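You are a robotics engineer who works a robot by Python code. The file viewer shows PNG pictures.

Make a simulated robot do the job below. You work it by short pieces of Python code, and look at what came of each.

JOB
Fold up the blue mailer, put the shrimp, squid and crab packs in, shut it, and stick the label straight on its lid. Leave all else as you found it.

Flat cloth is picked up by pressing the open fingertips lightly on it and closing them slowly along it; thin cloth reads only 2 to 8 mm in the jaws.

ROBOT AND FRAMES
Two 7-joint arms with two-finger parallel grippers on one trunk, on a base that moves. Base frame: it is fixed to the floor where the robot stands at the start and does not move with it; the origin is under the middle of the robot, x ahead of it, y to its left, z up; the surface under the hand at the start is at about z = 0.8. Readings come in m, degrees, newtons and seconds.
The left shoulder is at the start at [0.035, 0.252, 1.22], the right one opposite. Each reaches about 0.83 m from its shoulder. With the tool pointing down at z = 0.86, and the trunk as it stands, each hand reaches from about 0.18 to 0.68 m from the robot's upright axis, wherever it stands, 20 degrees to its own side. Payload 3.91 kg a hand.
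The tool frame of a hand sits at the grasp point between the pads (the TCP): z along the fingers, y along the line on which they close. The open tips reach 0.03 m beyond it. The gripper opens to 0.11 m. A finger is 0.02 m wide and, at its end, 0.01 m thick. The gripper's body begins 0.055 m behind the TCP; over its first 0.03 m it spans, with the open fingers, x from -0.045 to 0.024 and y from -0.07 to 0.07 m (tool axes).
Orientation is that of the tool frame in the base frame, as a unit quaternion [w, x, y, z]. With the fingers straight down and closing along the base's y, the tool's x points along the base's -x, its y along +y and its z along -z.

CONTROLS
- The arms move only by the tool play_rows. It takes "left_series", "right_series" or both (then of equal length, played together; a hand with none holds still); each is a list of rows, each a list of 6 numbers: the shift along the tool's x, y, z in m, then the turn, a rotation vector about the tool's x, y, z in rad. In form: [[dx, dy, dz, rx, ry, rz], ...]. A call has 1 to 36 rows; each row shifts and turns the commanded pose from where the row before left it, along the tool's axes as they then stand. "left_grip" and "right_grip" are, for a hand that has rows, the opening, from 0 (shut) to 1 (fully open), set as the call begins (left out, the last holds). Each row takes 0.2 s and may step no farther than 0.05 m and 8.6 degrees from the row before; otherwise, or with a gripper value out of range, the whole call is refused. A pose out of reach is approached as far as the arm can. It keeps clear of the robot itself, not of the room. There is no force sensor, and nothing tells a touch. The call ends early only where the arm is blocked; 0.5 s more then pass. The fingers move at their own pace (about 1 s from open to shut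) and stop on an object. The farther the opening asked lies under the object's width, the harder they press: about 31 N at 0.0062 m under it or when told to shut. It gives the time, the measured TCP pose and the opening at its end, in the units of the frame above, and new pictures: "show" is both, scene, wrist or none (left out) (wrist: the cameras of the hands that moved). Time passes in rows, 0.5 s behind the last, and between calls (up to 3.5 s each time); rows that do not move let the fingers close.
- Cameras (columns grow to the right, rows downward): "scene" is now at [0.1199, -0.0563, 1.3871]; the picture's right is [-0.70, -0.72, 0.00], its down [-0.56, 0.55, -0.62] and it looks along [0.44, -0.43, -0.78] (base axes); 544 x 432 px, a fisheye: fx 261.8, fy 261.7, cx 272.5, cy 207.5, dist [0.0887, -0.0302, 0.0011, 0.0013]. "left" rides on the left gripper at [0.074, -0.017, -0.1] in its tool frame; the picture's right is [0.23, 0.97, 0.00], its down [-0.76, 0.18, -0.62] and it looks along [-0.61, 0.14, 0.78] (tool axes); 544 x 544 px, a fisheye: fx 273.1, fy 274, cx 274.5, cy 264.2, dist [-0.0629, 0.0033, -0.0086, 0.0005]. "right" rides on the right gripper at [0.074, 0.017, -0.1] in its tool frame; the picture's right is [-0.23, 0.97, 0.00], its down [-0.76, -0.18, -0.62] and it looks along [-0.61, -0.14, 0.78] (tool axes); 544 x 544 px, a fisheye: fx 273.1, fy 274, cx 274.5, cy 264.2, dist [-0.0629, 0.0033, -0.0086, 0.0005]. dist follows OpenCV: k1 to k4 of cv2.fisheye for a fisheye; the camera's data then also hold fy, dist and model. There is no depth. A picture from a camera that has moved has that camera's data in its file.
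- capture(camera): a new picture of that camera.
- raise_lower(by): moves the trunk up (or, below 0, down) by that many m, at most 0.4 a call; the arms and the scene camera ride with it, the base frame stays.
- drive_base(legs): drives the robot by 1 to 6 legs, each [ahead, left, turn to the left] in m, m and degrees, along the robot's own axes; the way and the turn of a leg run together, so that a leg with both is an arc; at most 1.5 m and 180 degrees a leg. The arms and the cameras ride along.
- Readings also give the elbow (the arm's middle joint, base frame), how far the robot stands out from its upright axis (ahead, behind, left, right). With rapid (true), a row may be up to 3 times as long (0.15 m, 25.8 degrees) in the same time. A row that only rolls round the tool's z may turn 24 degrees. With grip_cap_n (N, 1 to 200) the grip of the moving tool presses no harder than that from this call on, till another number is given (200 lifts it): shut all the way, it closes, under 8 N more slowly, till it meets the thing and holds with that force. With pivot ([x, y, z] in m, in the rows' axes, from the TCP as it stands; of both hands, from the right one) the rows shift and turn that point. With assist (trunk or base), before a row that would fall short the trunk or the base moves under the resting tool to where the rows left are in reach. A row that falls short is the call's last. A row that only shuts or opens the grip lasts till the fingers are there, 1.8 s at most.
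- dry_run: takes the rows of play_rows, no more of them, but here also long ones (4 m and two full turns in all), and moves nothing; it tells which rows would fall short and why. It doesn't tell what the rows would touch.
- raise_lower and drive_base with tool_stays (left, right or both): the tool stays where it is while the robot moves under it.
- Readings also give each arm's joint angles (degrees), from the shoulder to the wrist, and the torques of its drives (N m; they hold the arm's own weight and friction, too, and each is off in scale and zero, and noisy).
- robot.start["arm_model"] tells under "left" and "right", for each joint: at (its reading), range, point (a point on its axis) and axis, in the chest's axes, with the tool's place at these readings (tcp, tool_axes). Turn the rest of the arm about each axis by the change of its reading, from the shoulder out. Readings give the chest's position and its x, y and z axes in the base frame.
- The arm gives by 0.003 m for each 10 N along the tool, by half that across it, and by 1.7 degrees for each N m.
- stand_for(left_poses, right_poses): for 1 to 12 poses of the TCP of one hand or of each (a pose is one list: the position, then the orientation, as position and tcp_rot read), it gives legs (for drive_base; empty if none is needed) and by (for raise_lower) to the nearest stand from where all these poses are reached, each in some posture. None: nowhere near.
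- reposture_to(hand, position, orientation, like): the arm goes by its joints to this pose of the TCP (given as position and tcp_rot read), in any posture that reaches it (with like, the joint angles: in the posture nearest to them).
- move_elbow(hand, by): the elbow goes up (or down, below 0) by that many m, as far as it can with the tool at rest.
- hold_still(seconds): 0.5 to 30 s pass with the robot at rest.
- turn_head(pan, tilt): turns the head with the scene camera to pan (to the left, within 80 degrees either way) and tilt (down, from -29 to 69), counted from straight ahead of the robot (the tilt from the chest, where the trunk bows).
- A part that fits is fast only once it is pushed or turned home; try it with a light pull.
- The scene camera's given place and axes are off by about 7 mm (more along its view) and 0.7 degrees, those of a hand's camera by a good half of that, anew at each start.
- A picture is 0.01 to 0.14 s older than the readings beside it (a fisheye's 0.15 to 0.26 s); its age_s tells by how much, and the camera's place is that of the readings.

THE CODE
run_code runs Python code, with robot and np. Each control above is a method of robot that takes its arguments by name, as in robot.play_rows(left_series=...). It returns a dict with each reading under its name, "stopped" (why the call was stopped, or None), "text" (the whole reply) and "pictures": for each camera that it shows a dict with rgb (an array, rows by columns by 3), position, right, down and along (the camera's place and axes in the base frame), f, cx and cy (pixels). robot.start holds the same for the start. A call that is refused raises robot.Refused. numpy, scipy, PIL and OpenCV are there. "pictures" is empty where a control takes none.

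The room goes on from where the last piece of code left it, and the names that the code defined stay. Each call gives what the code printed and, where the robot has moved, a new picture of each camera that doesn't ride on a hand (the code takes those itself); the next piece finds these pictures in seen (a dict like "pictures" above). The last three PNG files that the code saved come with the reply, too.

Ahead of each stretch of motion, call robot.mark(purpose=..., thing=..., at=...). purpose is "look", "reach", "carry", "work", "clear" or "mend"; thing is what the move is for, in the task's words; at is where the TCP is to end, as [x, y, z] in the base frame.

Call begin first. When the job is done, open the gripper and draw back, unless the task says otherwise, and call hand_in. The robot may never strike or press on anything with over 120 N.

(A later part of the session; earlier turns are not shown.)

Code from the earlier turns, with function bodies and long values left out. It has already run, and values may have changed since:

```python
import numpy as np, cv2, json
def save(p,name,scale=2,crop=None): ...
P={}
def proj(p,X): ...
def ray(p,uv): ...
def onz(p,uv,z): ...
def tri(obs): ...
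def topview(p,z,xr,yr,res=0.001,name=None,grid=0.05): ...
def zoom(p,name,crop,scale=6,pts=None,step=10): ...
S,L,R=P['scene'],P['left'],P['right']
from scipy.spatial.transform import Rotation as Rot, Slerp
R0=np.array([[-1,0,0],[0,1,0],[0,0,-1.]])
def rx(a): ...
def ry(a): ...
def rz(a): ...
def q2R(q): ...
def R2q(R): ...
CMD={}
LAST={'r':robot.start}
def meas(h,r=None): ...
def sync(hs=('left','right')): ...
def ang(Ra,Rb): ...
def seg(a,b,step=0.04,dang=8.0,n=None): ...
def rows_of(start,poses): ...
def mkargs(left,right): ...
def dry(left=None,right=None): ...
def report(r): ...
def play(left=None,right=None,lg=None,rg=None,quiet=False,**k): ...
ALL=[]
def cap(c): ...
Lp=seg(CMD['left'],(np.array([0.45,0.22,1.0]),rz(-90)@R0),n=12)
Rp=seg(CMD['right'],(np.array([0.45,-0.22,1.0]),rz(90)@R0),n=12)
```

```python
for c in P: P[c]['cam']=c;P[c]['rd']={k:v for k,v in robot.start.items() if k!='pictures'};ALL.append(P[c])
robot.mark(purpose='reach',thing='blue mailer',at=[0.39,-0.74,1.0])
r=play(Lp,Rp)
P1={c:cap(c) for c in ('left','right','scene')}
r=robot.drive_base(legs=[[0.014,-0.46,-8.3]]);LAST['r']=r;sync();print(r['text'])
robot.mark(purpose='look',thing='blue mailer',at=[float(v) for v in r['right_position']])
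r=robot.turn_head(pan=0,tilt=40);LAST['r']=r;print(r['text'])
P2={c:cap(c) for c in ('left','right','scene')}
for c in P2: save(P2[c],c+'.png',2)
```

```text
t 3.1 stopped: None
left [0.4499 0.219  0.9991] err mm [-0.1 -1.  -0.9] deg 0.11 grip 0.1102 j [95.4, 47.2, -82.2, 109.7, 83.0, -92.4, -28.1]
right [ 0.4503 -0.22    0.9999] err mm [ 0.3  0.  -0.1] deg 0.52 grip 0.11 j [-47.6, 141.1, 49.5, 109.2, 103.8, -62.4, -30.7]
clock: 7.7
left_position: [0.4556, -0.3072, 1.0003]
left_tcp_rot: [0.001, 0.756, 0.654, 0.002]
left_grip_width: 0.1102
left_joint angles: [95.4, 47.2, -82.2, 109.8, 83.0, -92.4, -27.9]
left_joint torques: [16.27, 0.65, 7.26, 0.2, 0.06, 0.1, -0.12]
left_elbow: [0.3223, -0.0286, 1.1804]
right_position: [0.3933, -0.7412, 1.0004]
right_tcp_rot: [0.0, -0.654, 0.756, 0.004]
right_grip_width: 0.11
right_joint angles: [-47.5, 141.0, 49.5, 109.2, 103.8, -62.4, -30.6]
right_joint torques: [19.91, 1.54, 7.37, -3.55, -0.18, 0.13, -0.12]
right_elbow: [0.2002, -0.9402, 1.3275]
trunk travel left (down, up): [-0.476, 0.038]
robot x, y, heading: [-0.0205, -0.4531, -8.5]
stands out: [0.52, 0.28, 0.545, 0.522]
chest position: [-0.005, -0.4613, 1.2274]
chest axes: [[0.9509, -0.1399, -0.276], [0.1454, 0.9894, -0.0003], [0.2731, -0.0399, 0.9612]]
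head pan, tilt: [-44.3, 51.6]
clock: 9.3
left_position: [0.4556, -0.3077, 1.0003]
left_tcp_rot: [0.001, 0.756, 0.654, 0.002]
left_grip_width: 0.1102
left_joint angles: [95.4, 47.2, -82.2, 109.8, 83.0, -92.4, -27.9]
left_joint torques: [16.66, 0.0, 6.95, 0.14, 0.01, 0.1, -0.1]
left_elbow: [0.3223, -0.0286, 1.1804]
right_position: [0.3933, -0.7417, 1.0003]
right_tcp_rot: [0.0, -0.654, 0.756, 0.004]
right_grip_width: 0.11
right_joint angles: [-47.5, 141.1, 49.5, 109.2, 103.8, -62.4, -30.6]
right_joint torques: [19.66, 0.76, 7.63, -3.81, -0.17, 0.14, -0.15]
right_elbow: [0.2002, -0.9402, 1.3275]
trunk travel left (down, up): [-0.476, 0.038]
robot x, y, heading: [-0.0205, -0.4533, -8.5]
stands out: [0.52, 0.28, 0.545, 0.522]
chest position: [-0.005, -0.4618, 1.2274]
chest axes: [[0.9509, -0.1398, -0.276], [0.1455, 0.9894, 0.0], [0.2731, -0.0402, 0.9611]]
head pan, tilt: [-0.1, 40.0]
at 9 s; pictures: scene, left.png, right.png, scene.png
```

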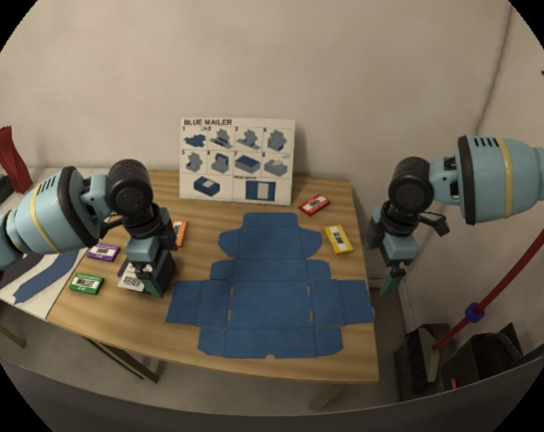

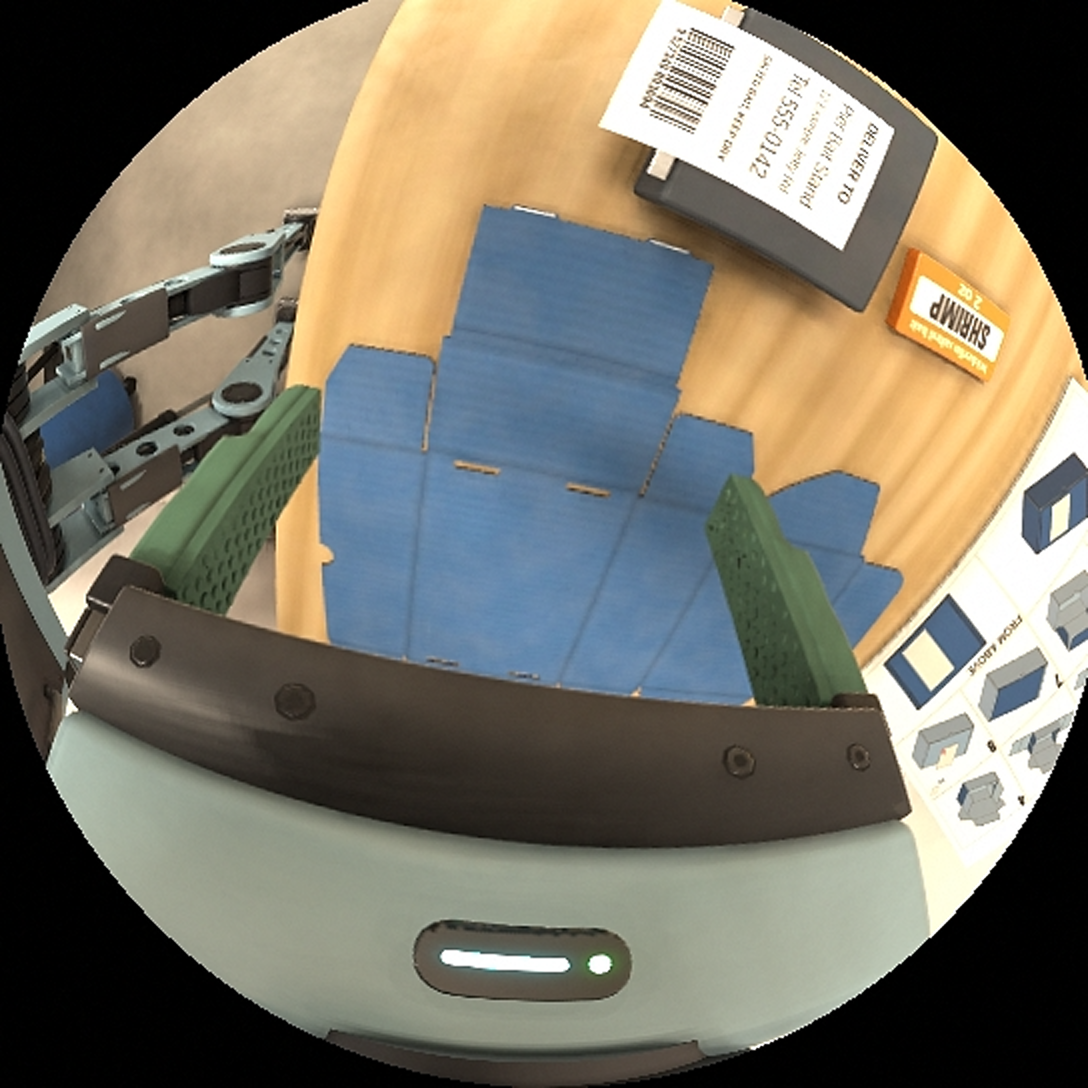

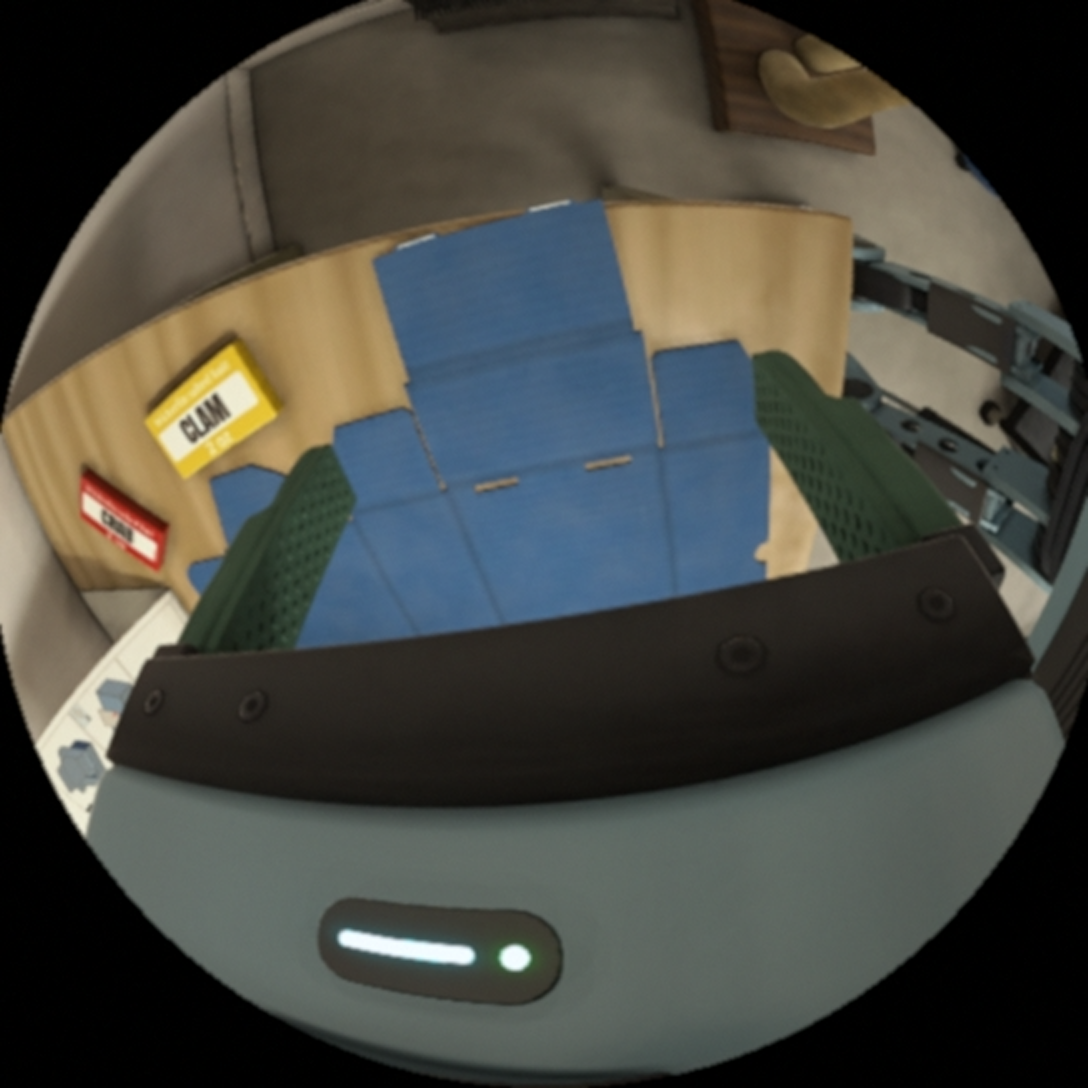

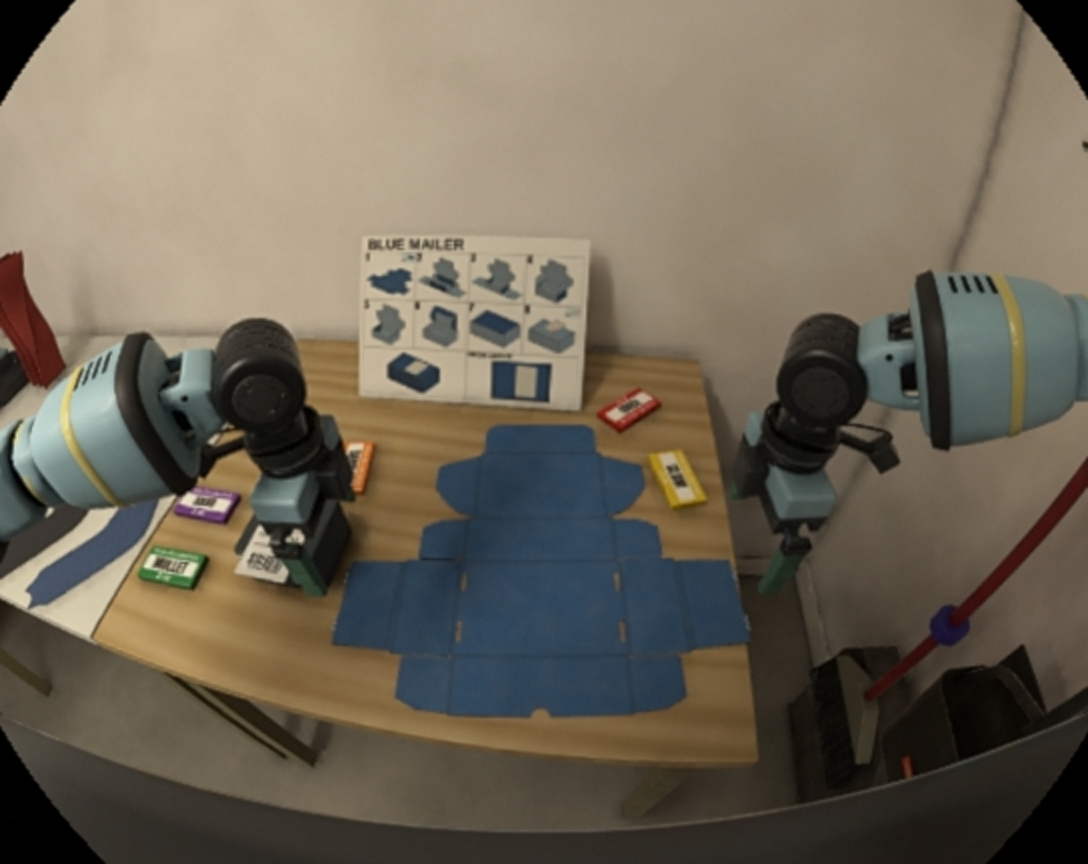

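```python
zoom(P2['scene'],'a.png',(160,200,385,370),5)
zoom(P2['left'],'b.png',(150,90,460,360),4)
zoom(P2['right'],'c.png',(80,85,400,335),4);
```

```text
at 9 s; pictures: a.png, b.png, c.png
```

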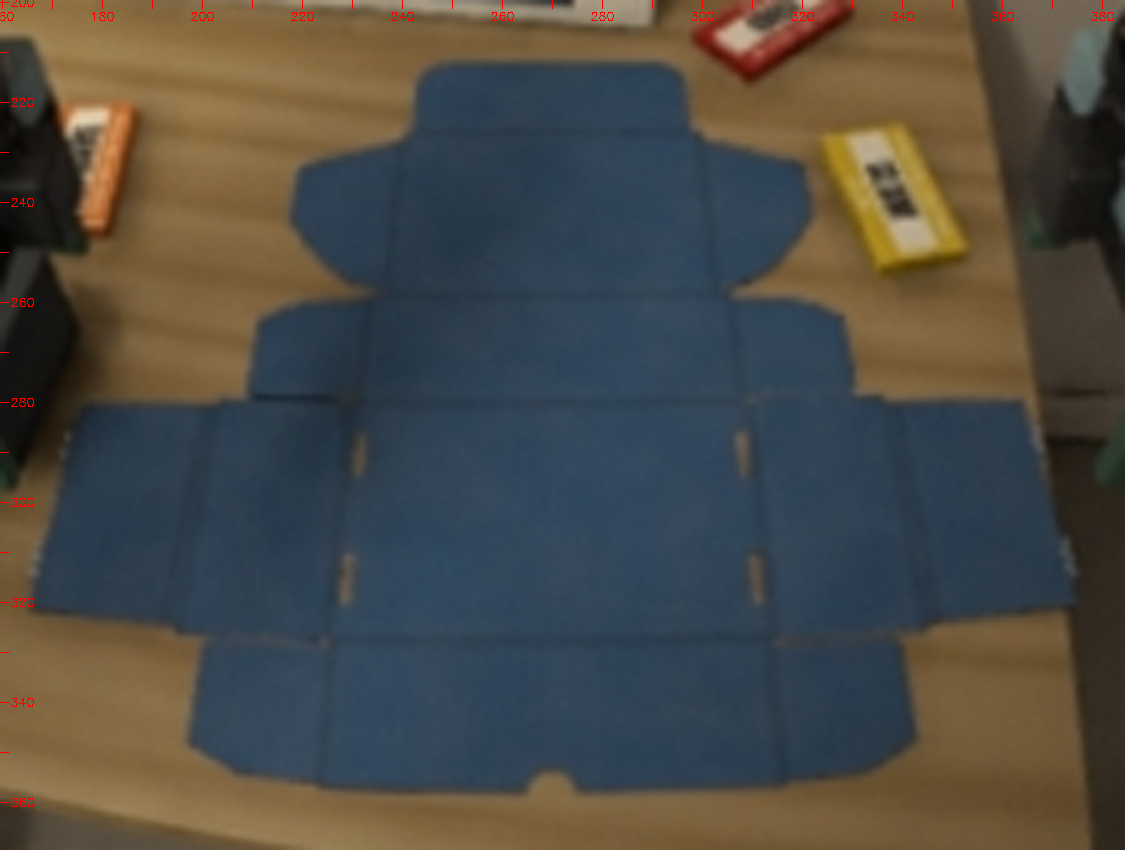

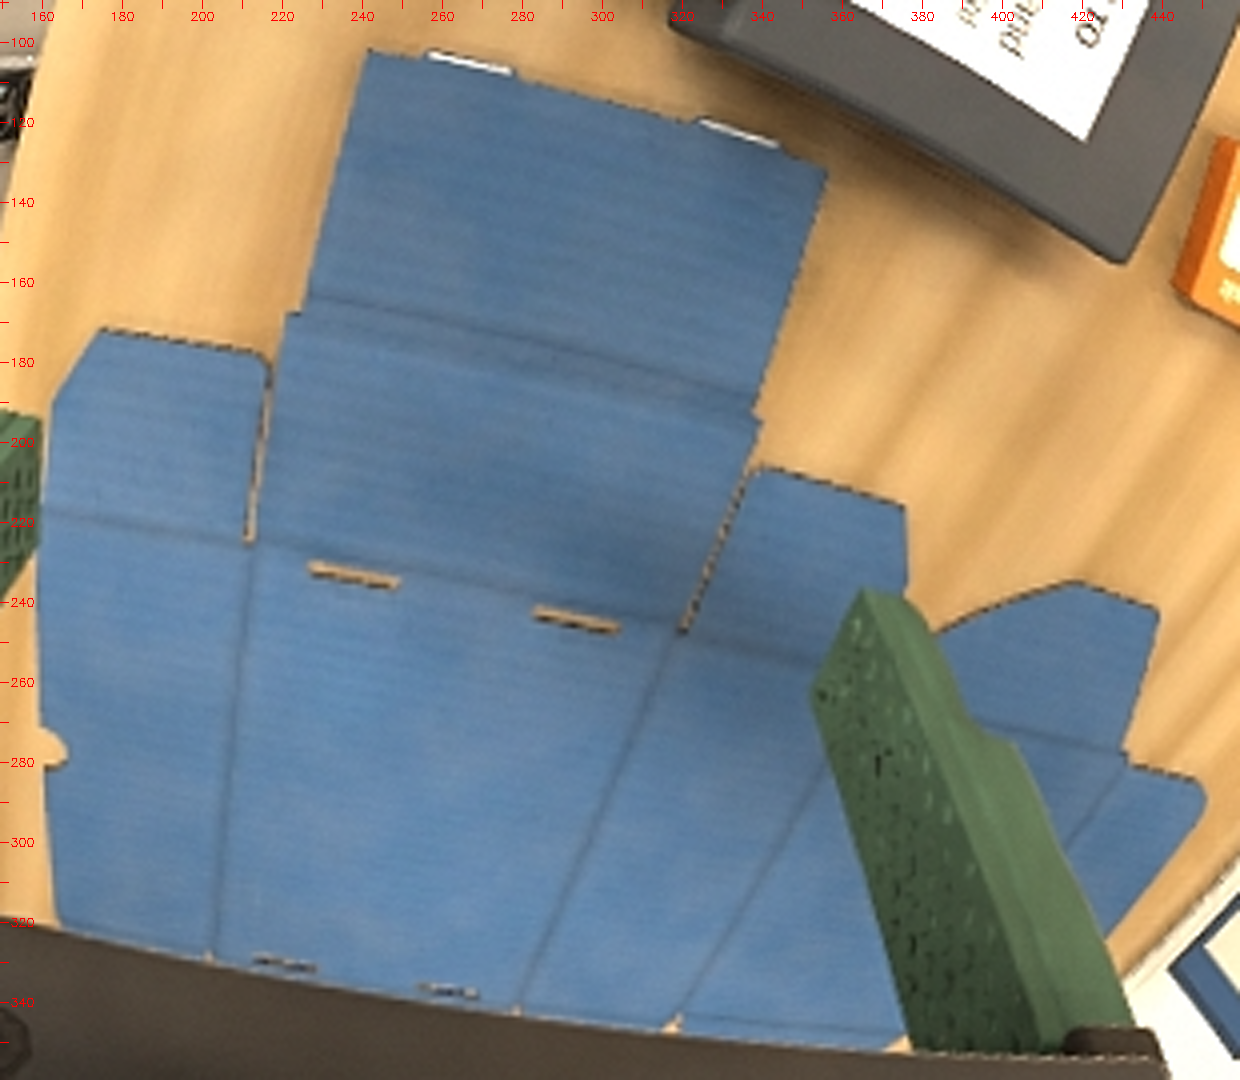

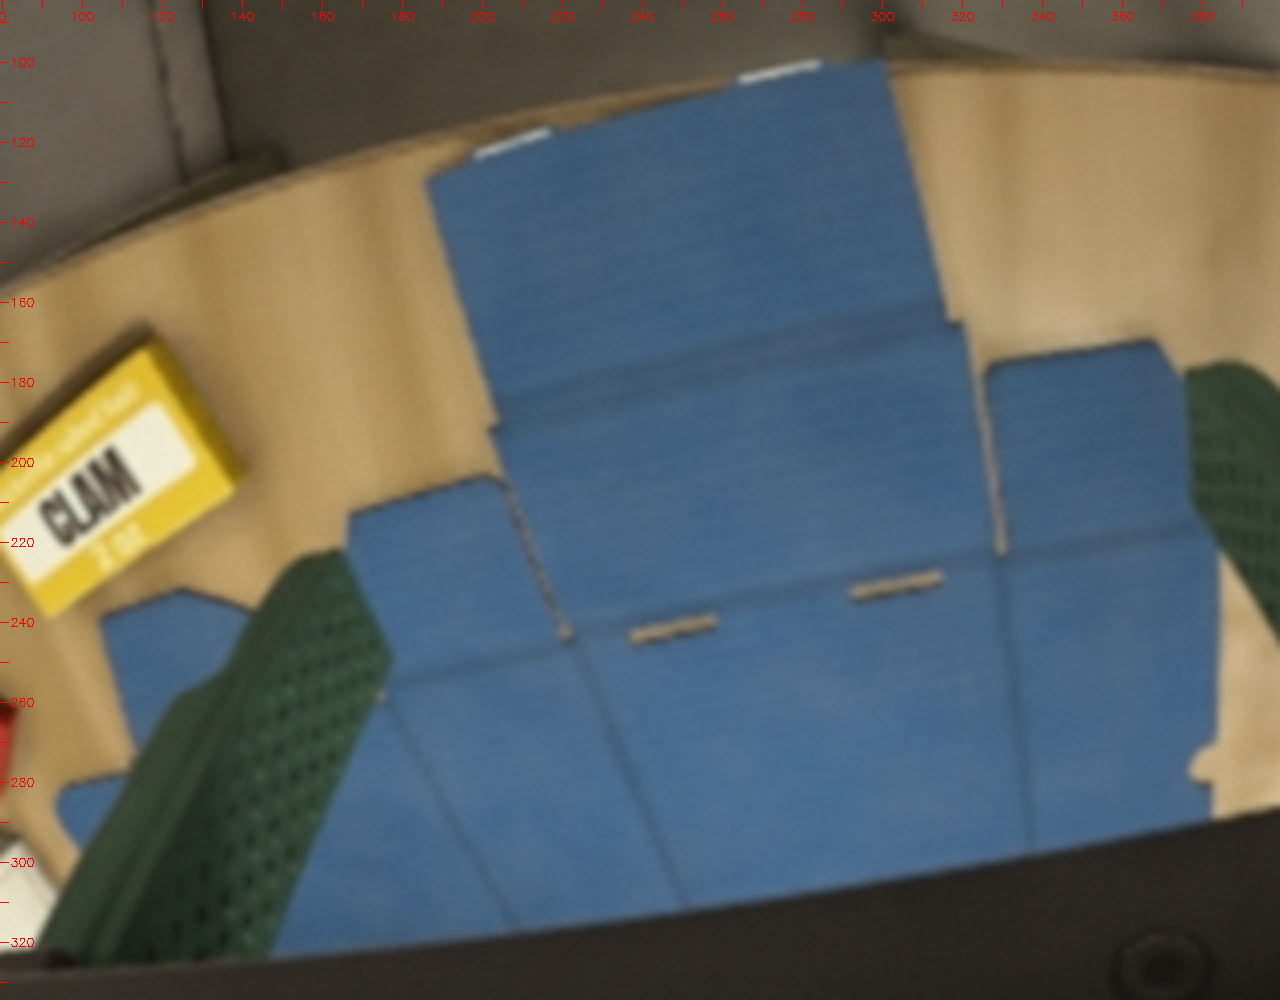

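```python
zoom(P2['scene'],'a.png',(175,113,300,210),9)
im=np.rot90(P2['left']['rgb'][170:440,410:544],-1)
save(np.rot90(np.asarray(P2['left']['rgb'])[180:440,420:544],1),'b.png',5)
save(P1['left'],'c.png',2)
```

```text
at 9 s; pictures: a.png, b.png, c.png
```

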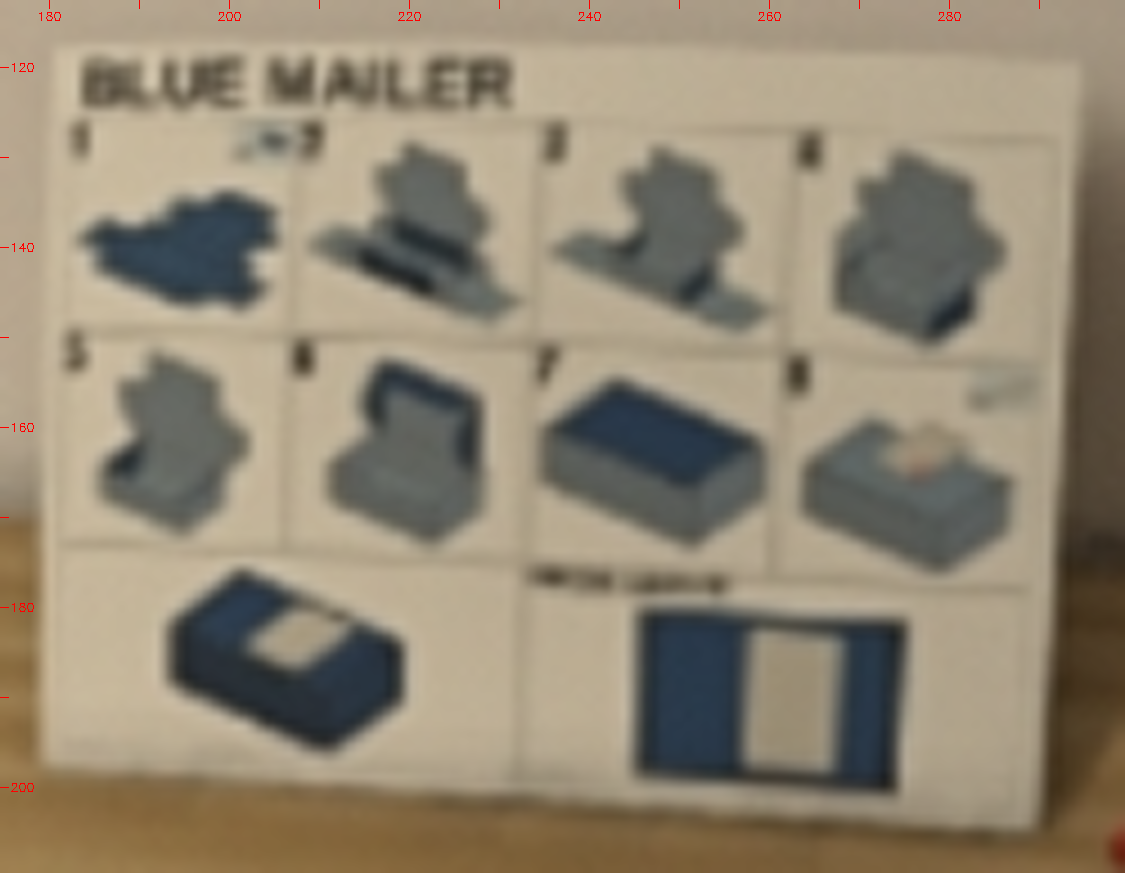

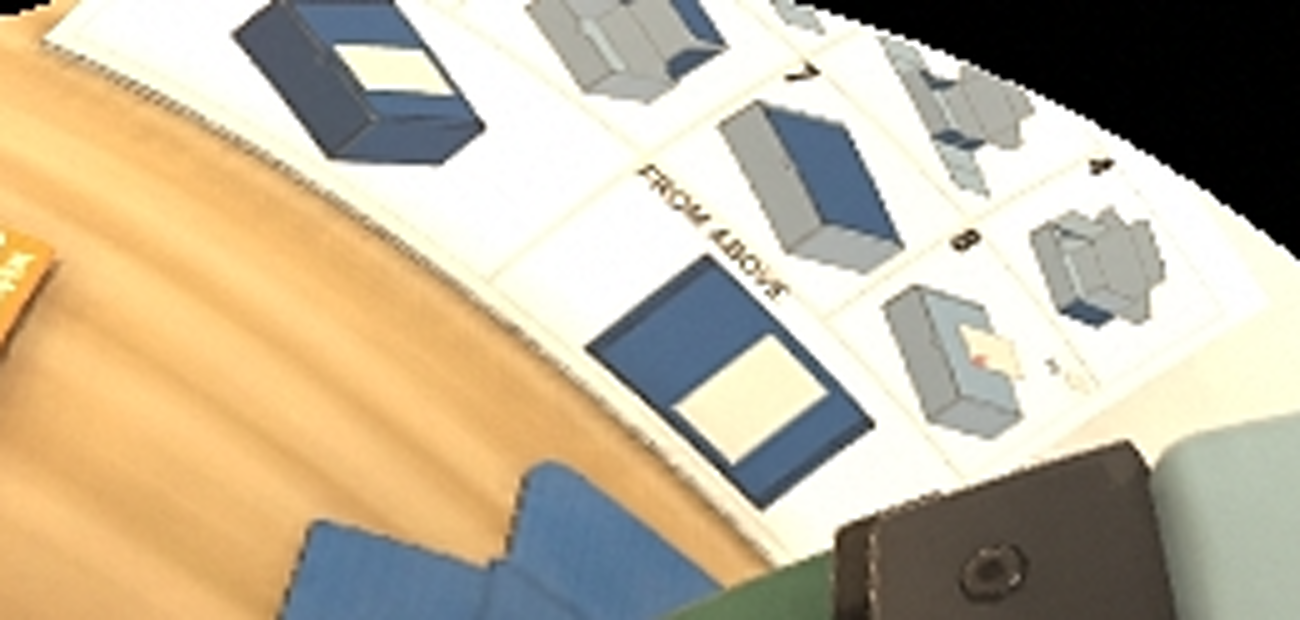

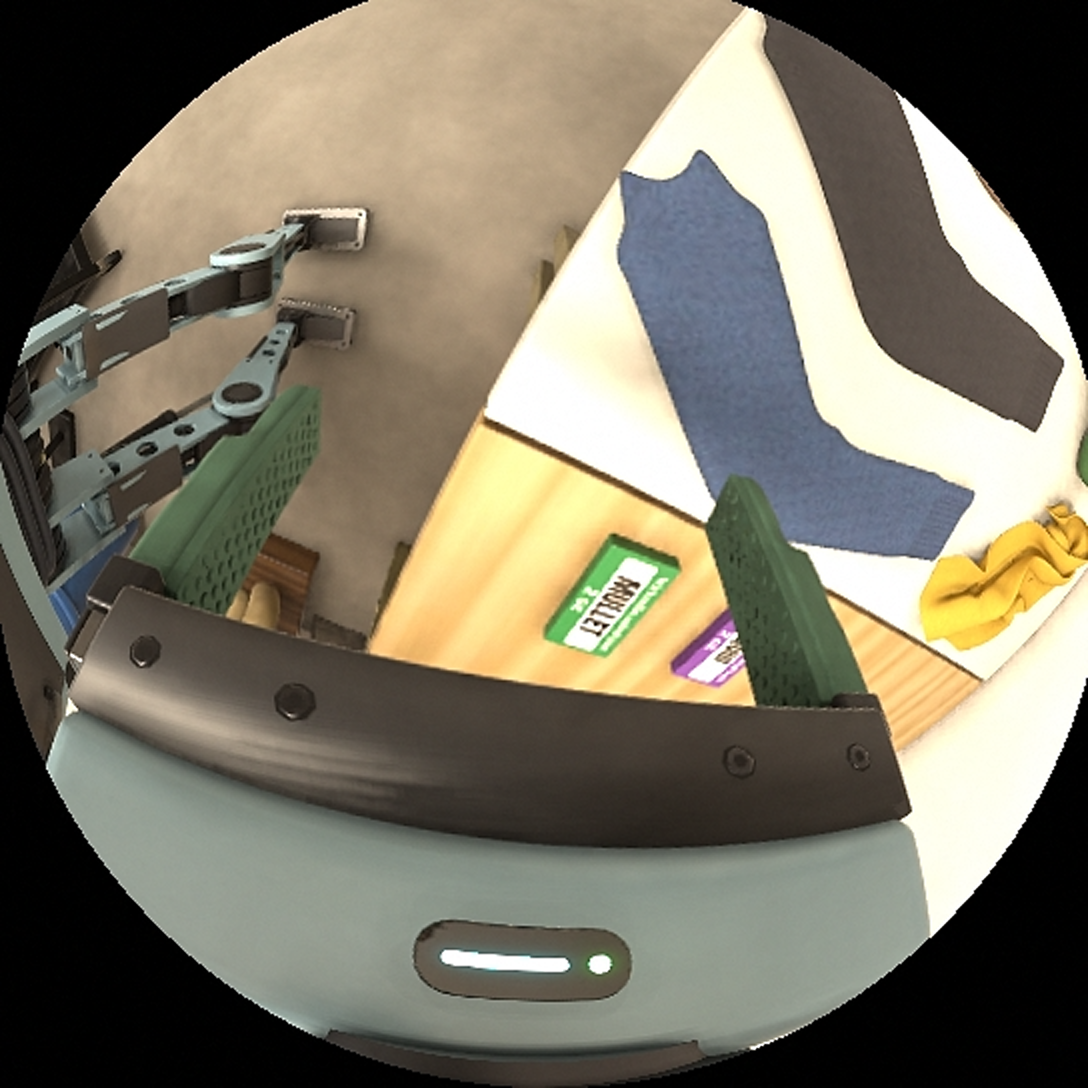

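```python
from scipy.optimize import least_squares
def camR(p): return np.stack([p['right'],p['down'],p['along']],1)
def adj(p,e):
    Rc=camR(p);U,_,Vt=np.linalg.svd(Rc);Rc=U@Vt
    q=dict(p);q['position']=p['position']+Rc@e[:3];Rn=Rc@Rot.from_rotvec(e[3:]).as_matrix()
    q['right'],q['down'],q['along']=Rn.T;return q
obs=[(P2['scene'],{'sbL':(231.3,290.5),'sfL':(228.7,315.3),'sbR':(307.9,290.1),'sfR':(310.7,315.1),'ibL':(175.7,280.7),'ifL':(165.3,321.7),'ibR':(363.9,279.7),'ifR':(374.5,320.3),'obL':(203.3,279.5),'ofL':(194.5,325.9),'obR':(336.1,278.5),'ofR':(345.1,325.5),'noC':(269.9,353.3),'wfL':(219.5,232.7),'wfR':(320.3,232.1),'ecL':(197.3,348.1),'ecR':(342.9,347.7)}),
(P2['left'],{'sfL':(238,233.25),'sbL':(293.5,244.5),'ifL':(241.75,101.75),'ibL':(356.5,133.25),'ofL':(221,167.5),'obL':(340,194.75),'noC':(166.5,277.5),'wfL':(439.25,241.75),'ecL':(175,171.75),'sfR':(220.5,330.5),'sbR':(261.5,337.25)}),
(P2['right'],{'sbR':(248,242),'sfR':(303.75,231),'ibR':(185.75,129.25),'ifR':(300.25,99),'obR':(201.75,191.25),'ofR':(320.5,165),'noC':(376.5,276.5),'wfR':(104.5,239.5),'ecR':(368.25,169.5)}),
(S,{'sbL':(272,184.6),'ibL':(222.5,203.5),'ifL':(245.5,233),'wfL':(221.5,156),'wfR':(295,123)}),
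(L,{'ifL':(99,78),'wfL':(48,252),'obL':(48.5,165.5)}),
(R,{'sfL':(300.3,264.7),'ofL':(378.5,233),'ecL':(370.5,182.5),'noC':(183,189)})]
def model(v):
    sx,sy,ix,iy,ox,oy,nx,wx,wy,ex,ey=v
    d={'sb':(sx,sy),'sf':(-sx,sy),'ib':(ix,iy),'if':(-ix,iy),'ob':(ox,oy),'of':(-ox,oy),'no':(nx,0),'wf':(wx,wy),'ec':(ex,ey)}
    return lambda n:np.array([d[n[:2]][0],d[n[:2]][1]*(-1 if n[2]=='R' else 1),0])
cams=['scene','left','right']
def res(x):
    o=x[:3];Rm=rz(x[3]);m=model(x[4:15]);E=x[15:33].reshape(3,6);N=x[33:].reshape(-1,6);out=[]
    for i,(p,d) in enumerate(obs):
        q=adj(p,E[cams.index(p['cam'])]+N[i])
        out+=list(((proj(q,[o+Rm@m(n) for n in d])-np.array(list(d.values())))/0.6).ravel())
    out+=list(E[0]/np.array([.004,.004,.006,.007,.007,.007]))+list((E[1:]/np.array([.0025,.0025,.003,.004,.004,.004])).ravel())
    out+=list((N/np.array([.0006]*3+[.003]*3)).ravel())
    return np.array(out)
x0=np.r_[0.45,-0.53,0.81,-8.5,0.036,0.1,0.065,0.26,0.07,0.18,-0.135,0.27,0.16,-0.13,0.17,np.zeros(18+6*len(obs))]
sol=least_squares(res,x0,x_scale=0.01,loss='soft_l1')
x=sol.x;cov=np.linalg.inv(sol.jac.T@sol.jac)
print(x[:4],np.sqrt(np.diag(cov))[:4],x[4:15],x[15:33].reshape(3,6),np.abs(sol.fun).max(),np.sqrt(np.mean(sol.fun**2)),sep='\n')
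print(x[33:].reshape(-1,6))
for h in ('left','right'):
    p=P2[h];tp,tR=meas(h)
    pts=[tp+tR@np.array([a,b,0.03]) for b in (-0.055,0.055) for a in (0.01,-0.01)]
    print(h,proj(p,pts),proj(adj(p,x[15:33].reshape(3,6)[cams.index(h)]),pts))
    zoom(p,h+'.png',(110,160,440,300),4,pts=pts)
```

```text
[ 0.4469 -0.5253  0.8078 -8.394 ]
[0.0011 0.0011 0.0033 0.1648]
[ 0.0364  0.1019  0.063   0.2628  0.0702  0.184  -0.1329  0.248   0.1629
 -0.1254  0.1697]
[[ 0.0013  0.0008 -0.0121 -0.0144  0.0033  0.0041]
 [ 0.0052  0.0005  0.0023 -0.0002  0.0025 -0.0062]
 [ 0.0034  0.0065  0.0098 -0.0009 -0.      0.0008]]
3.2612404287541517
0.6157607662735067
[[ 0.0001 -0.0001  0.      0.0003  0.0012  0.0003]
 [ 0.0001  0.0001  0.0001 -0.0001  0.001  -0.0025]
 [ 0.0002  0.0001  0.     -0.0002  0.0004  0.0002]
 [-0.      0.0001 -0.0001 -0.0016 -0.0006  0.0003]
 [ 0.     -0.     -0.     -0.      0.0002  0.    ]
 [-0.0001  0.0001  0.0001 -0.0003 -0.0004  0.0002]]
left [[178.0229 190.3005]
 [176.3331 222.027 ]
 [371.3162 230.102 ]
 [358.4216 256.9985]] [[167.7396 188.3362]
 [166.4515 220.225 ]
 [363.8733 228.9304]
 [350.8862 256.4119]]
right [[180.1707 231.4274]
 [192.7539 257.7959]
 [369.8306 192.6547]
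 [371.508  223.6736]] [[169.4298 218.076 ]
 [182.7913 246.3368]
 [368.8642 175.2798]
 [371.2409 208.9111]]
at 9 s; pictures: left.png, right.png
```

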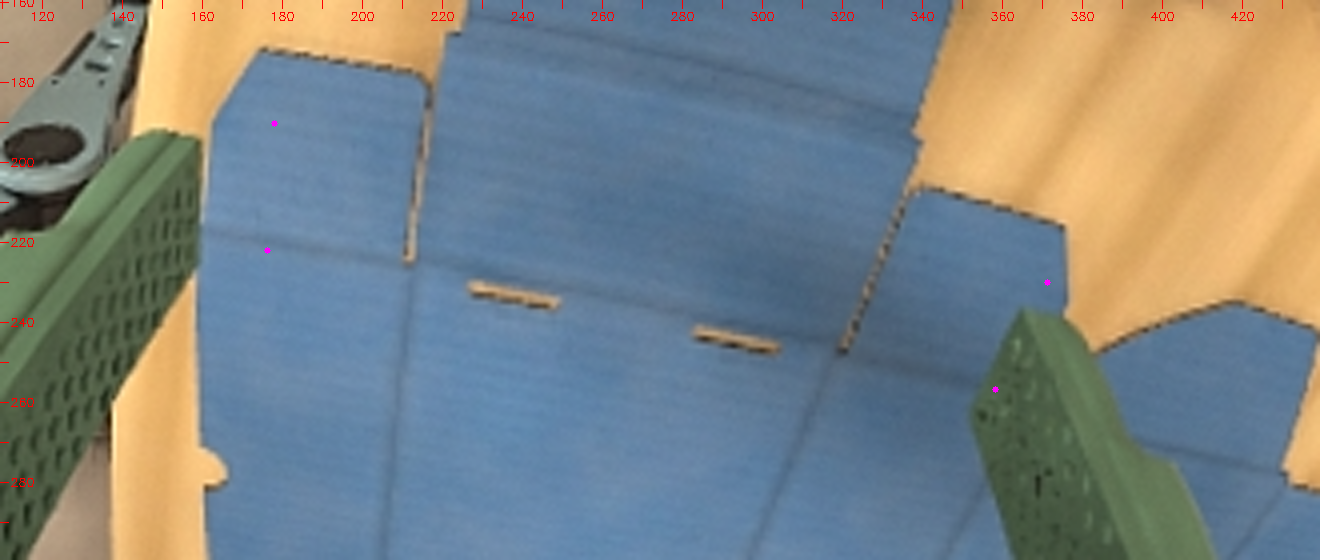

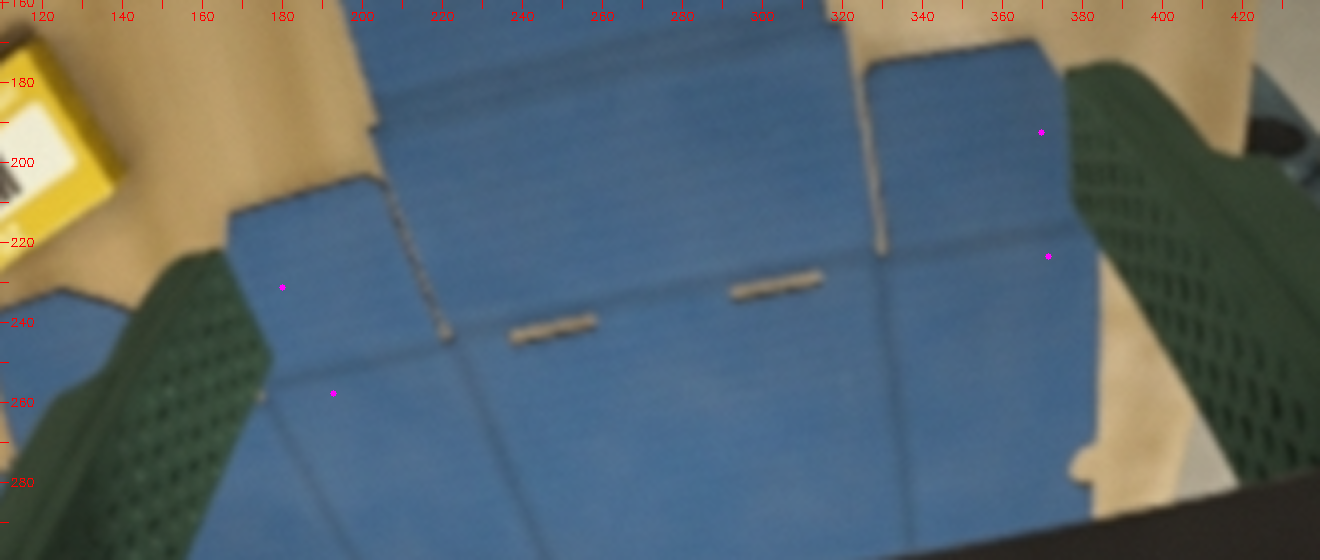

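```python
tips={'left':[(160,194.5),(159.5,225),(365,236.5),(352,262)],'right':[(165.5,221.5),(177.5,249.5),(375.5,177),(377,209)]}
def res2(x):
    out=list(res(x[:-3]));w,o,z=x[-3:];E=x[15:33].reshape(3,6)
    for h in tips:
        p=P2[h];tp,tR=meas(h,p['rd'])
        pts=[tp+tR@np.array([a,b,z]) for b in (-o,o) for a in (w,-w)]
        out+=list(((proj(adj(p,E[cams.index(h)]),pts)-np.array(tips[h]))/0.8).ravel())
    out+=[(w-0.01)/0.0005,(o-0.055)/0.0004,(z-0.03)/0.001]
    return np.array(out)
sol=least_squares(res2,np.r_[x,0.01,0.055,0.03],x_scale=0.01,loss='soft_l1')
x=sol.x;cov=np.linalg.inv(sol.jac.T@sol.jac)
print(x[:4],np.sqrt(np.diag(cov))[:4],x[4:15],x[15:33].reshape(3,6),x[-3:],np.abs(sol.fun).max(),np.sqrt(np.mean(sol.fun**2)),sol.fun[-19:],sep='\n')
EE={c:x[15:33].reshape(3,6)[i].copy() for i,c in enumerate(cams)}
def cal(p): return adj(p,EE[p['cam']])
BOX={'o':x[:3].copy(),'yaw':x[3]}
def W(v): return BOX['o']+np.asarray(v,float)@rz(BOX['yaw']).T
def B(v): return (np.asarray(v,float)-BOX['o'])@rz(BOX['yaw'])
def inbox(p):
    q=cal(p);M=rz(BOX['yaw']);q['position']=B(q['position'])
    for k in ('right','down','along'): q[k]=q[k]@M
    return q
topview(inbox(P2['scene']),0,(-0.25,0.5),(-0.35,0.65),0.0008,'a.png')
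topview(inbox(P2['left']),0,(-0.16,0.36),(-0.12,0.30),0.0005,'b.png',grid=0.02)
topview(inbox(P2['right']),0,(-0.16,0.36),(-0.32,0.1),0.0005,'c.png',grid=0.02);
```

```text
[ 0.4481 -0.5245  0.802  -8.3573]
[0.0007 0.0007 0.0017 0.1289]
[ 0.0363  0.1016  0.063   0.2621  0.07    0.1834 -0.1324  0.2475  0.1625
 -0.125   0.1691]
[[ 0.0009  0.0037 -0.0055 -0.0157  0.0026  0.0039]
 [ 0.0067 -0.003   0.0074  0.0009  0.0023 -0.0077]
 [ 0.003   0.0046  0.0164  0.0007  0.0008  0.0009]]
[0.0093 0.0553 0.0294]
5.480915705238943
0.7179262772801037
[ 0.2409 -0.1763  0.0863 -0.3352 -0.1358 -0.2025  0.2143  0.5122 -0.5625
  0.2863  0.9151 -0.662  -0.4056 -0.0617  0.0747  0.7842 -1.4717  0.8376
 -0.5501]
at 9 s; pictures: a.png, b.png, c.png
```

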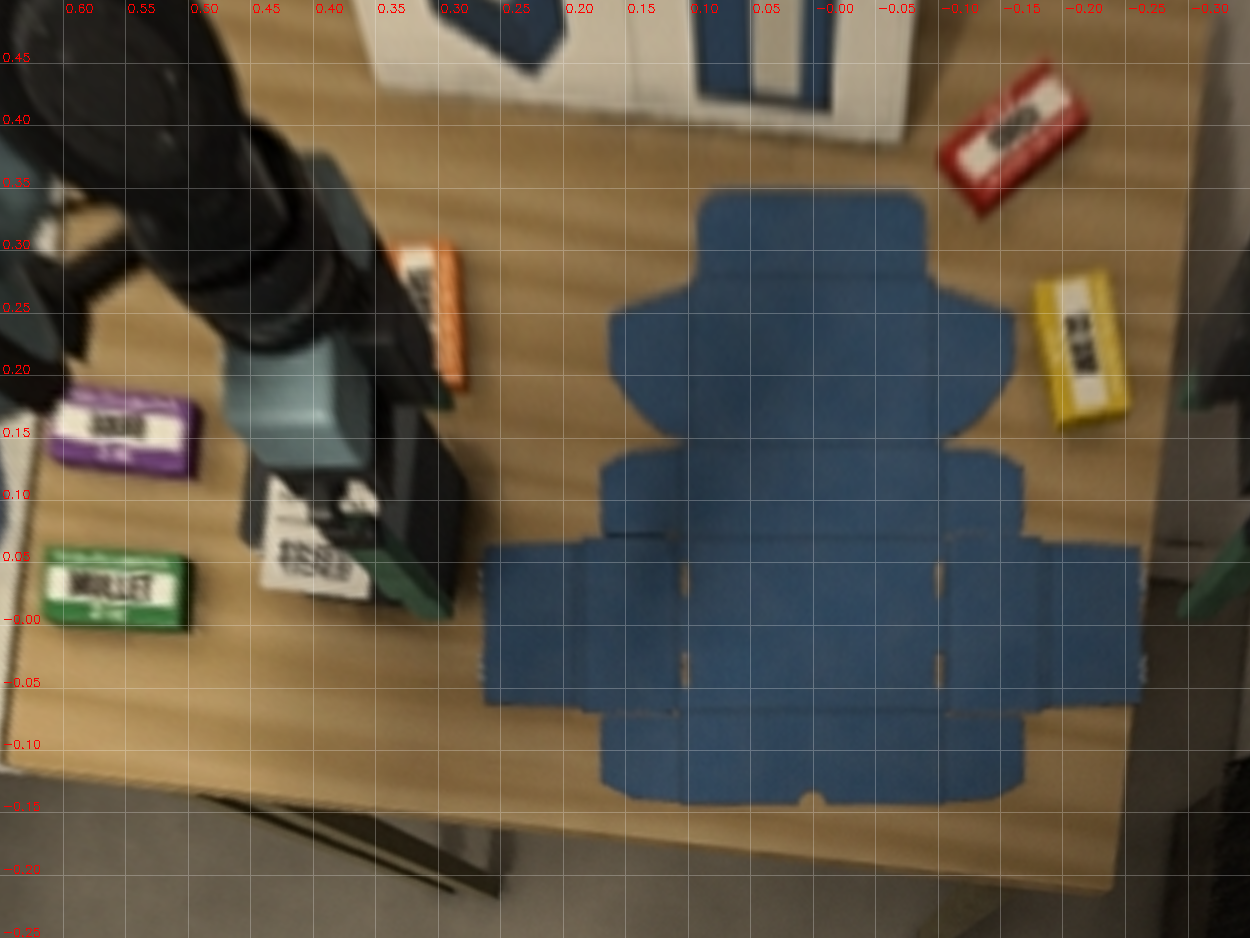

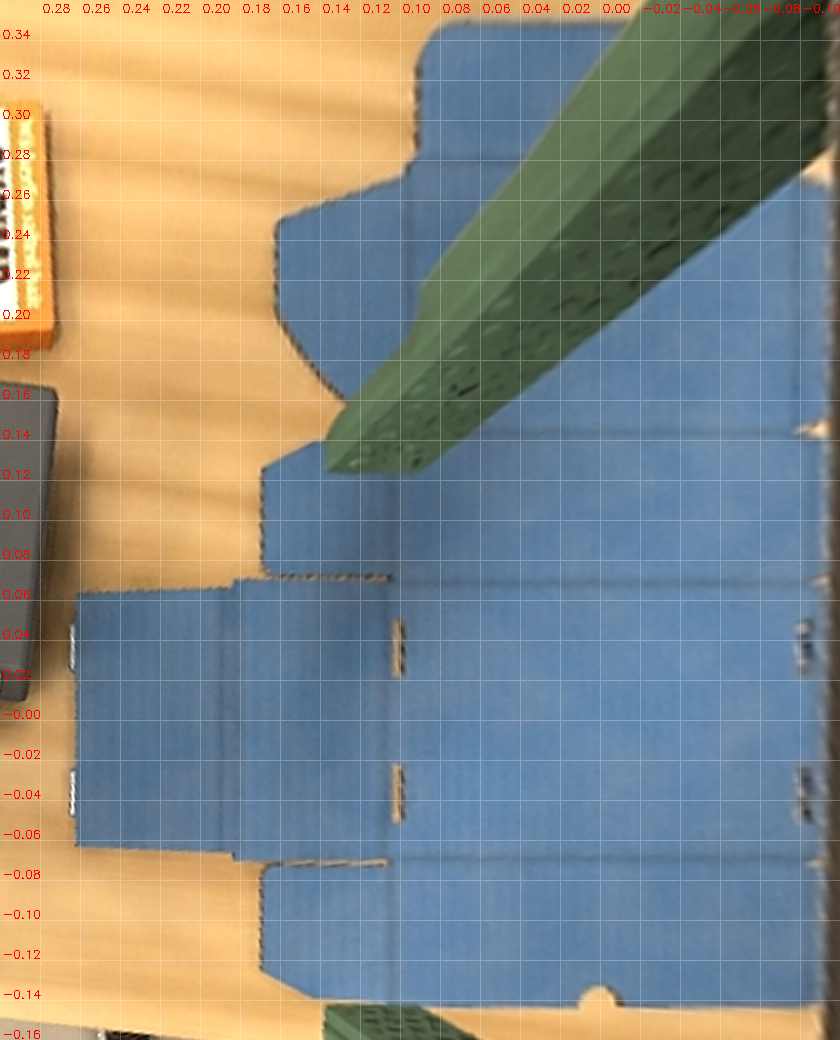

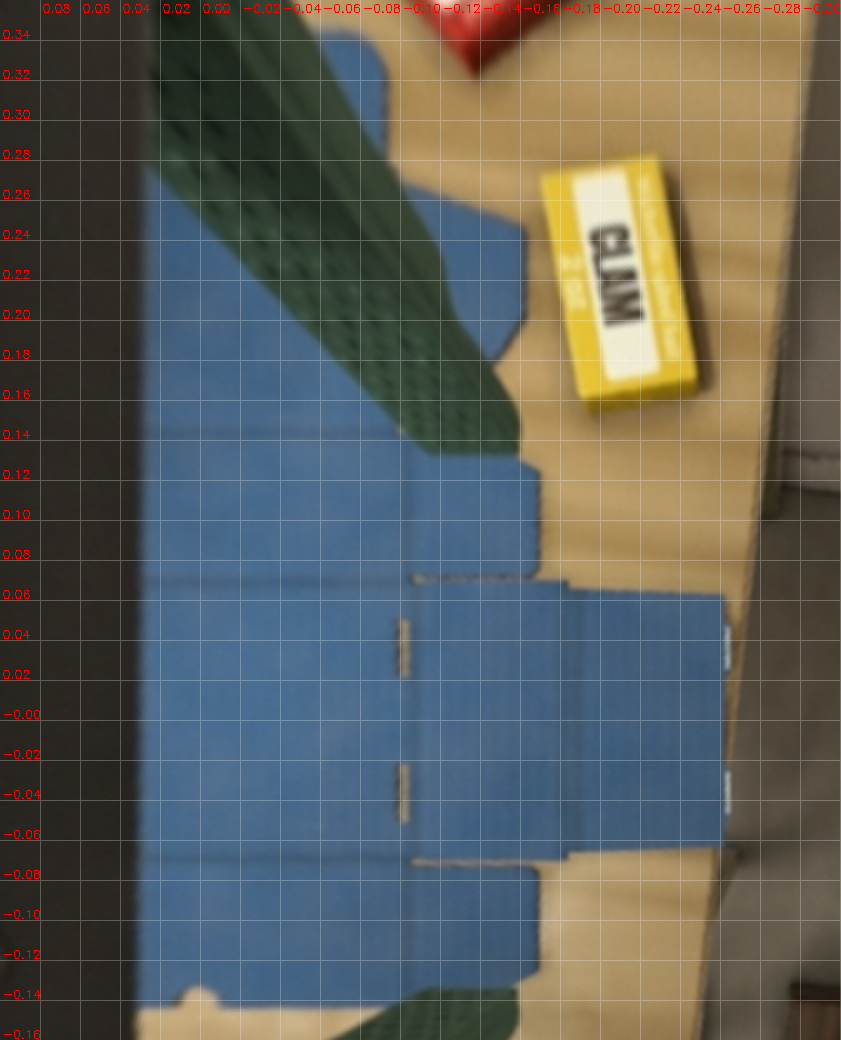

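```python
AM=robot.start['arm_model']
def fk(h,q,r=None,allp=False):
    r=r or LAST['r'];m=AM[h];Rm=np.eye(3);t=np.zeros(3);pts=[];axs=[]
    for a,pt,q0,qi in zip(m['axis'],m['point'],m['at'],q):
        a=np.array(a)/np.linalg.norm(a);pt=np.array(pt);pts.append(Rm@pt+t);axs.append(Rm@a)
        Ri=Rot.from_rotvec(a*np.radians(qi-q0)).as_matrix()
        t=Rm@(pt-Ri@pt)+t;Rm=Rm@Ri
    C=np.array(r['chest axes']).T;U,_,Vt=np.linalg.svd(C);C=U@Vt;c=np.array(r['chest position'])
    p=C@(Rm@np.array(m['tcp'])+t)+c;T=C@Rm@np.array(m['tool_axes']).T
    if allp: return p,T,np.array(pts)@C.T+c,np.array(axs)@C.T
    return p,T
def ik(h,pose,q0,r=None,w=0.02,it=60):
    q=np.array(q0,float);rg=np.array(AM[h]['range']);mid=rg.mean(1);hw=(rg[:,1]-rg[:,0])/2
    for i in range(it):
        p,T,pts,axs=fk(h,q,r,True)
        U,_,Vt=np.linalg.svd(T);T=U@Vt
        e=np.r_[pose[0]-p,0.3*Rot.from_matrix(pose[1]@T.T).as_rotvec()]
        J=np.vstack([np.cross(axs,p-pts).T,0.3*axs.T])
        Ji=J.T@np.linalg.inv(J@J.T+1e-4*np.eye(6))
        g=-((q-mid)/hw)**5*w*(i<it-8)
        dq=Ji@e+(np.eye(7)-Ji@J)@g
        dq*=min(1,0.2/np.abs(dq).max())
        q=np.clip(q+np.degrees(dq),rg[:,0],rg[:,1])
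    return q,np.linalg.norm(e),pts[3]
for h in ('left','right'):
    print(h,fk(h,LAST['r'][h+'_joint angles'])[0],meas(h)[0])
def BP(tip,Rb,off=(0,0,0.03)):
    "world pose of the TCP such that tool point off is at box point tip; Rb = tool orientation in box frame"
    Rw=rz(BOX['yaw'])@Rb
    return (W(tip)-Rw@np.array(off,float),Rw)
def toB(pose,off=(0,0,0.03)):
    return B(pose[0]+pose[1]@np.array(off,float)),rz(-BOX['yaw'])@pose[1]
qn=[95,47,-82,110,83,-92,-28]
keys={'front0':BP((-0.2,-0.06,-0.028),ry(-35)@rz(90)@R0,(0,0,0.03)),
'front1':BP((-0.11,-0.06,0.055),ry(-20)@rz(90)@R0),
'wing0_y0':BP((0.15,-0.11,0),R0),'wing0_y180':BP((0.15,-0.11,0),rz(180)@R0),
'wing1_y0':BP((0.15,-0.11,0.07),rx(55)@R0),'wing1_y180':BP((0.15,-0.11,0.07),rx(55)@rz(180)@R0),
'wing2_y0':BP((-0.02,-0.11,0.15),ry(-85)@rx(90)@R0),'wing2_y180':BP((-0.02,-0.11,0.15),ry(-85)@rx(90)@rz(180)@R0),
'side0_y0':BP((-0.07,-0.3,-0.02),rx(30)@R0),'side0_y180':BP((-0.07,-0.3,-0.02),rx(30)@rz(180)@R0),
'side1_y0':BP((-0.07,-0.1,0.02),R0),'side1_y180':BP((-0.07,-0.1,0.02),rz(180)@R0)}
for k,pz in keys.items():
    a=ik('right',pz,qn,w=0.1,it=150);b=ik('right',pz,LAST['r']['right_joint angles'],w=0.1,it=150)
    print(k,'z',(rz(-BOX['yaw'])@pz[1])[:,2].round(2),'\n   normal',a[0].round(),round(a[1],4),a[2].round(2),'\n   now   ',b[0].round(),round(b[1],4),b[2].round(2))
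```

```text
left [ 0.4572 -0.3081  0.9995] [ 0.4556 -0.3077  1.0003]
right [ 0.3948 -0.7423  1.0006] [ 0.3933 -0.7417  1.0003]
front0 z [ 0.57 -0.   -0.82] 
   normal [ 19.  22. -71. 125. -24. -94. -21.] 0.0 [-0.01 -0.81  0.9 ] 
   now    [ -66.  147.   42.  144.   19. -114.   69.] 0.3878 [ 0.24 -0.92  1.24]
front1 z [ 0.34  0.   -0.94] 
   normal [  88.   23. -104.  123.   45.  -88.   16.] 0.0 [ 0.26 -0.86  1.12] 
   now    [-66. 147.  59. 127.  51. -74.  31.] 0.1566 [ 0.24 -0.91  1.25]
wing0_y0 z [ 0.  0. -1.] 
   normal [ 84.  -2. -75.  25.  67. -76.  26.] 0.0 [ 0.29 -0.72  1.11] 
   now    [-66. 147.  56.  60. 107. -57.  46.] 0.2914 [ 0.24 -0.92  1.25]
wing0_y180 z [ 0.  0. -1.] 
   normal [  86.   -2.  -82.   25.   74.  -75. -153.] 0.0 [ 0.29 -0.72  1.11] 
   now    [ -66.  147.   56.   60.  107.  -57. -134.] 0.2915 [ 0.24 -0.91  1.25]
wing1_y0 z [ 0.    0.82 -0.57] 
   normal [ 73.  14. -41.  33.  97. -78.  -2.] 0.0 [ 0.25 -0.82  1.06] 
   now    [-66. 147.  63.  54. 164. -53. -14.] 0.2301 [ 0.24 -0.91  1.25]
wing1_y180 z [ 0.    0.82 -0.57] 
   normal [  72.   13.  -35.   34.   91.  -80. -172.] 0.0487 [ 0.25 -0.81  1.06] 
   now    [ -66.  147.   74.   60.  158.  -53. -172.] 0.2569 [ 0.24 -0.91  1.25]
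wing2_y0 z [ 0.  1. -0.] 
   normal [ 32.  23. -13.  88. 114. -79. -76.] 0.0 [ 0.07 -0.85  0.93] 
   now    [ -66.  123.   75.   99.  164.  -44. -126.] 0.3313 [ 0.14 -1.    1.24]
wing2_y180 z [ 0.  1. -0.] 
   normal [ 47.  44. -49.  88. -34.  59. -94.] 0.0 [ 0.09 -0.95  1.01] 
   now    [ -66.  147.   25.   88. -125.  -70.   25.] 0.0348 [ 0.24 -0.92  1.23]
side0_y0 z [-0.    0.5  -0.87] 
   normal [ 51.  63. -62.  97.  94. -57.  19.] 0.0 [ 0.05 -1.01  1.09] 
   now    [-66. 127.  32.  97. 143. -26.  -6.] 0.02 [ 0.15 -1.    1.23]
side0_y180 z [-0.    0.5  -0.87] 
   normal [  48.   62.  -57.   97.   92.  -60. -161.] 0.0 [ 0.04 -1.01  1.08] 
   now    [ -66.  122.   41.   97.  131.  -30. -172.] 0.0706 [ 0.13 -1.01  1.23]
side1_y0 z [ 0.  0. -1.] 
   normal [ 83.  29. -94. 105.  67. -81.  79.] 0.0 [ 0.24 -0.89  1.1 ] 
   now    [-66. 147.  56. 107.  81. -57.  87.] 0.118 [ 0.24 -0.92  1.25]
side1_y180 z [ 0.  0. -1.] 
   normal [  85.   29.  -97.  105.   68.  -79. -101.] 0.0 [ 0.24 -0.89  1.11] 
   now    [-66. 147.  56. 107.  81. -57. -93.] 0.1181 [ 0.24 -0.92  1.25]
at 9 s; pictures: none, as the robot has not moved
```

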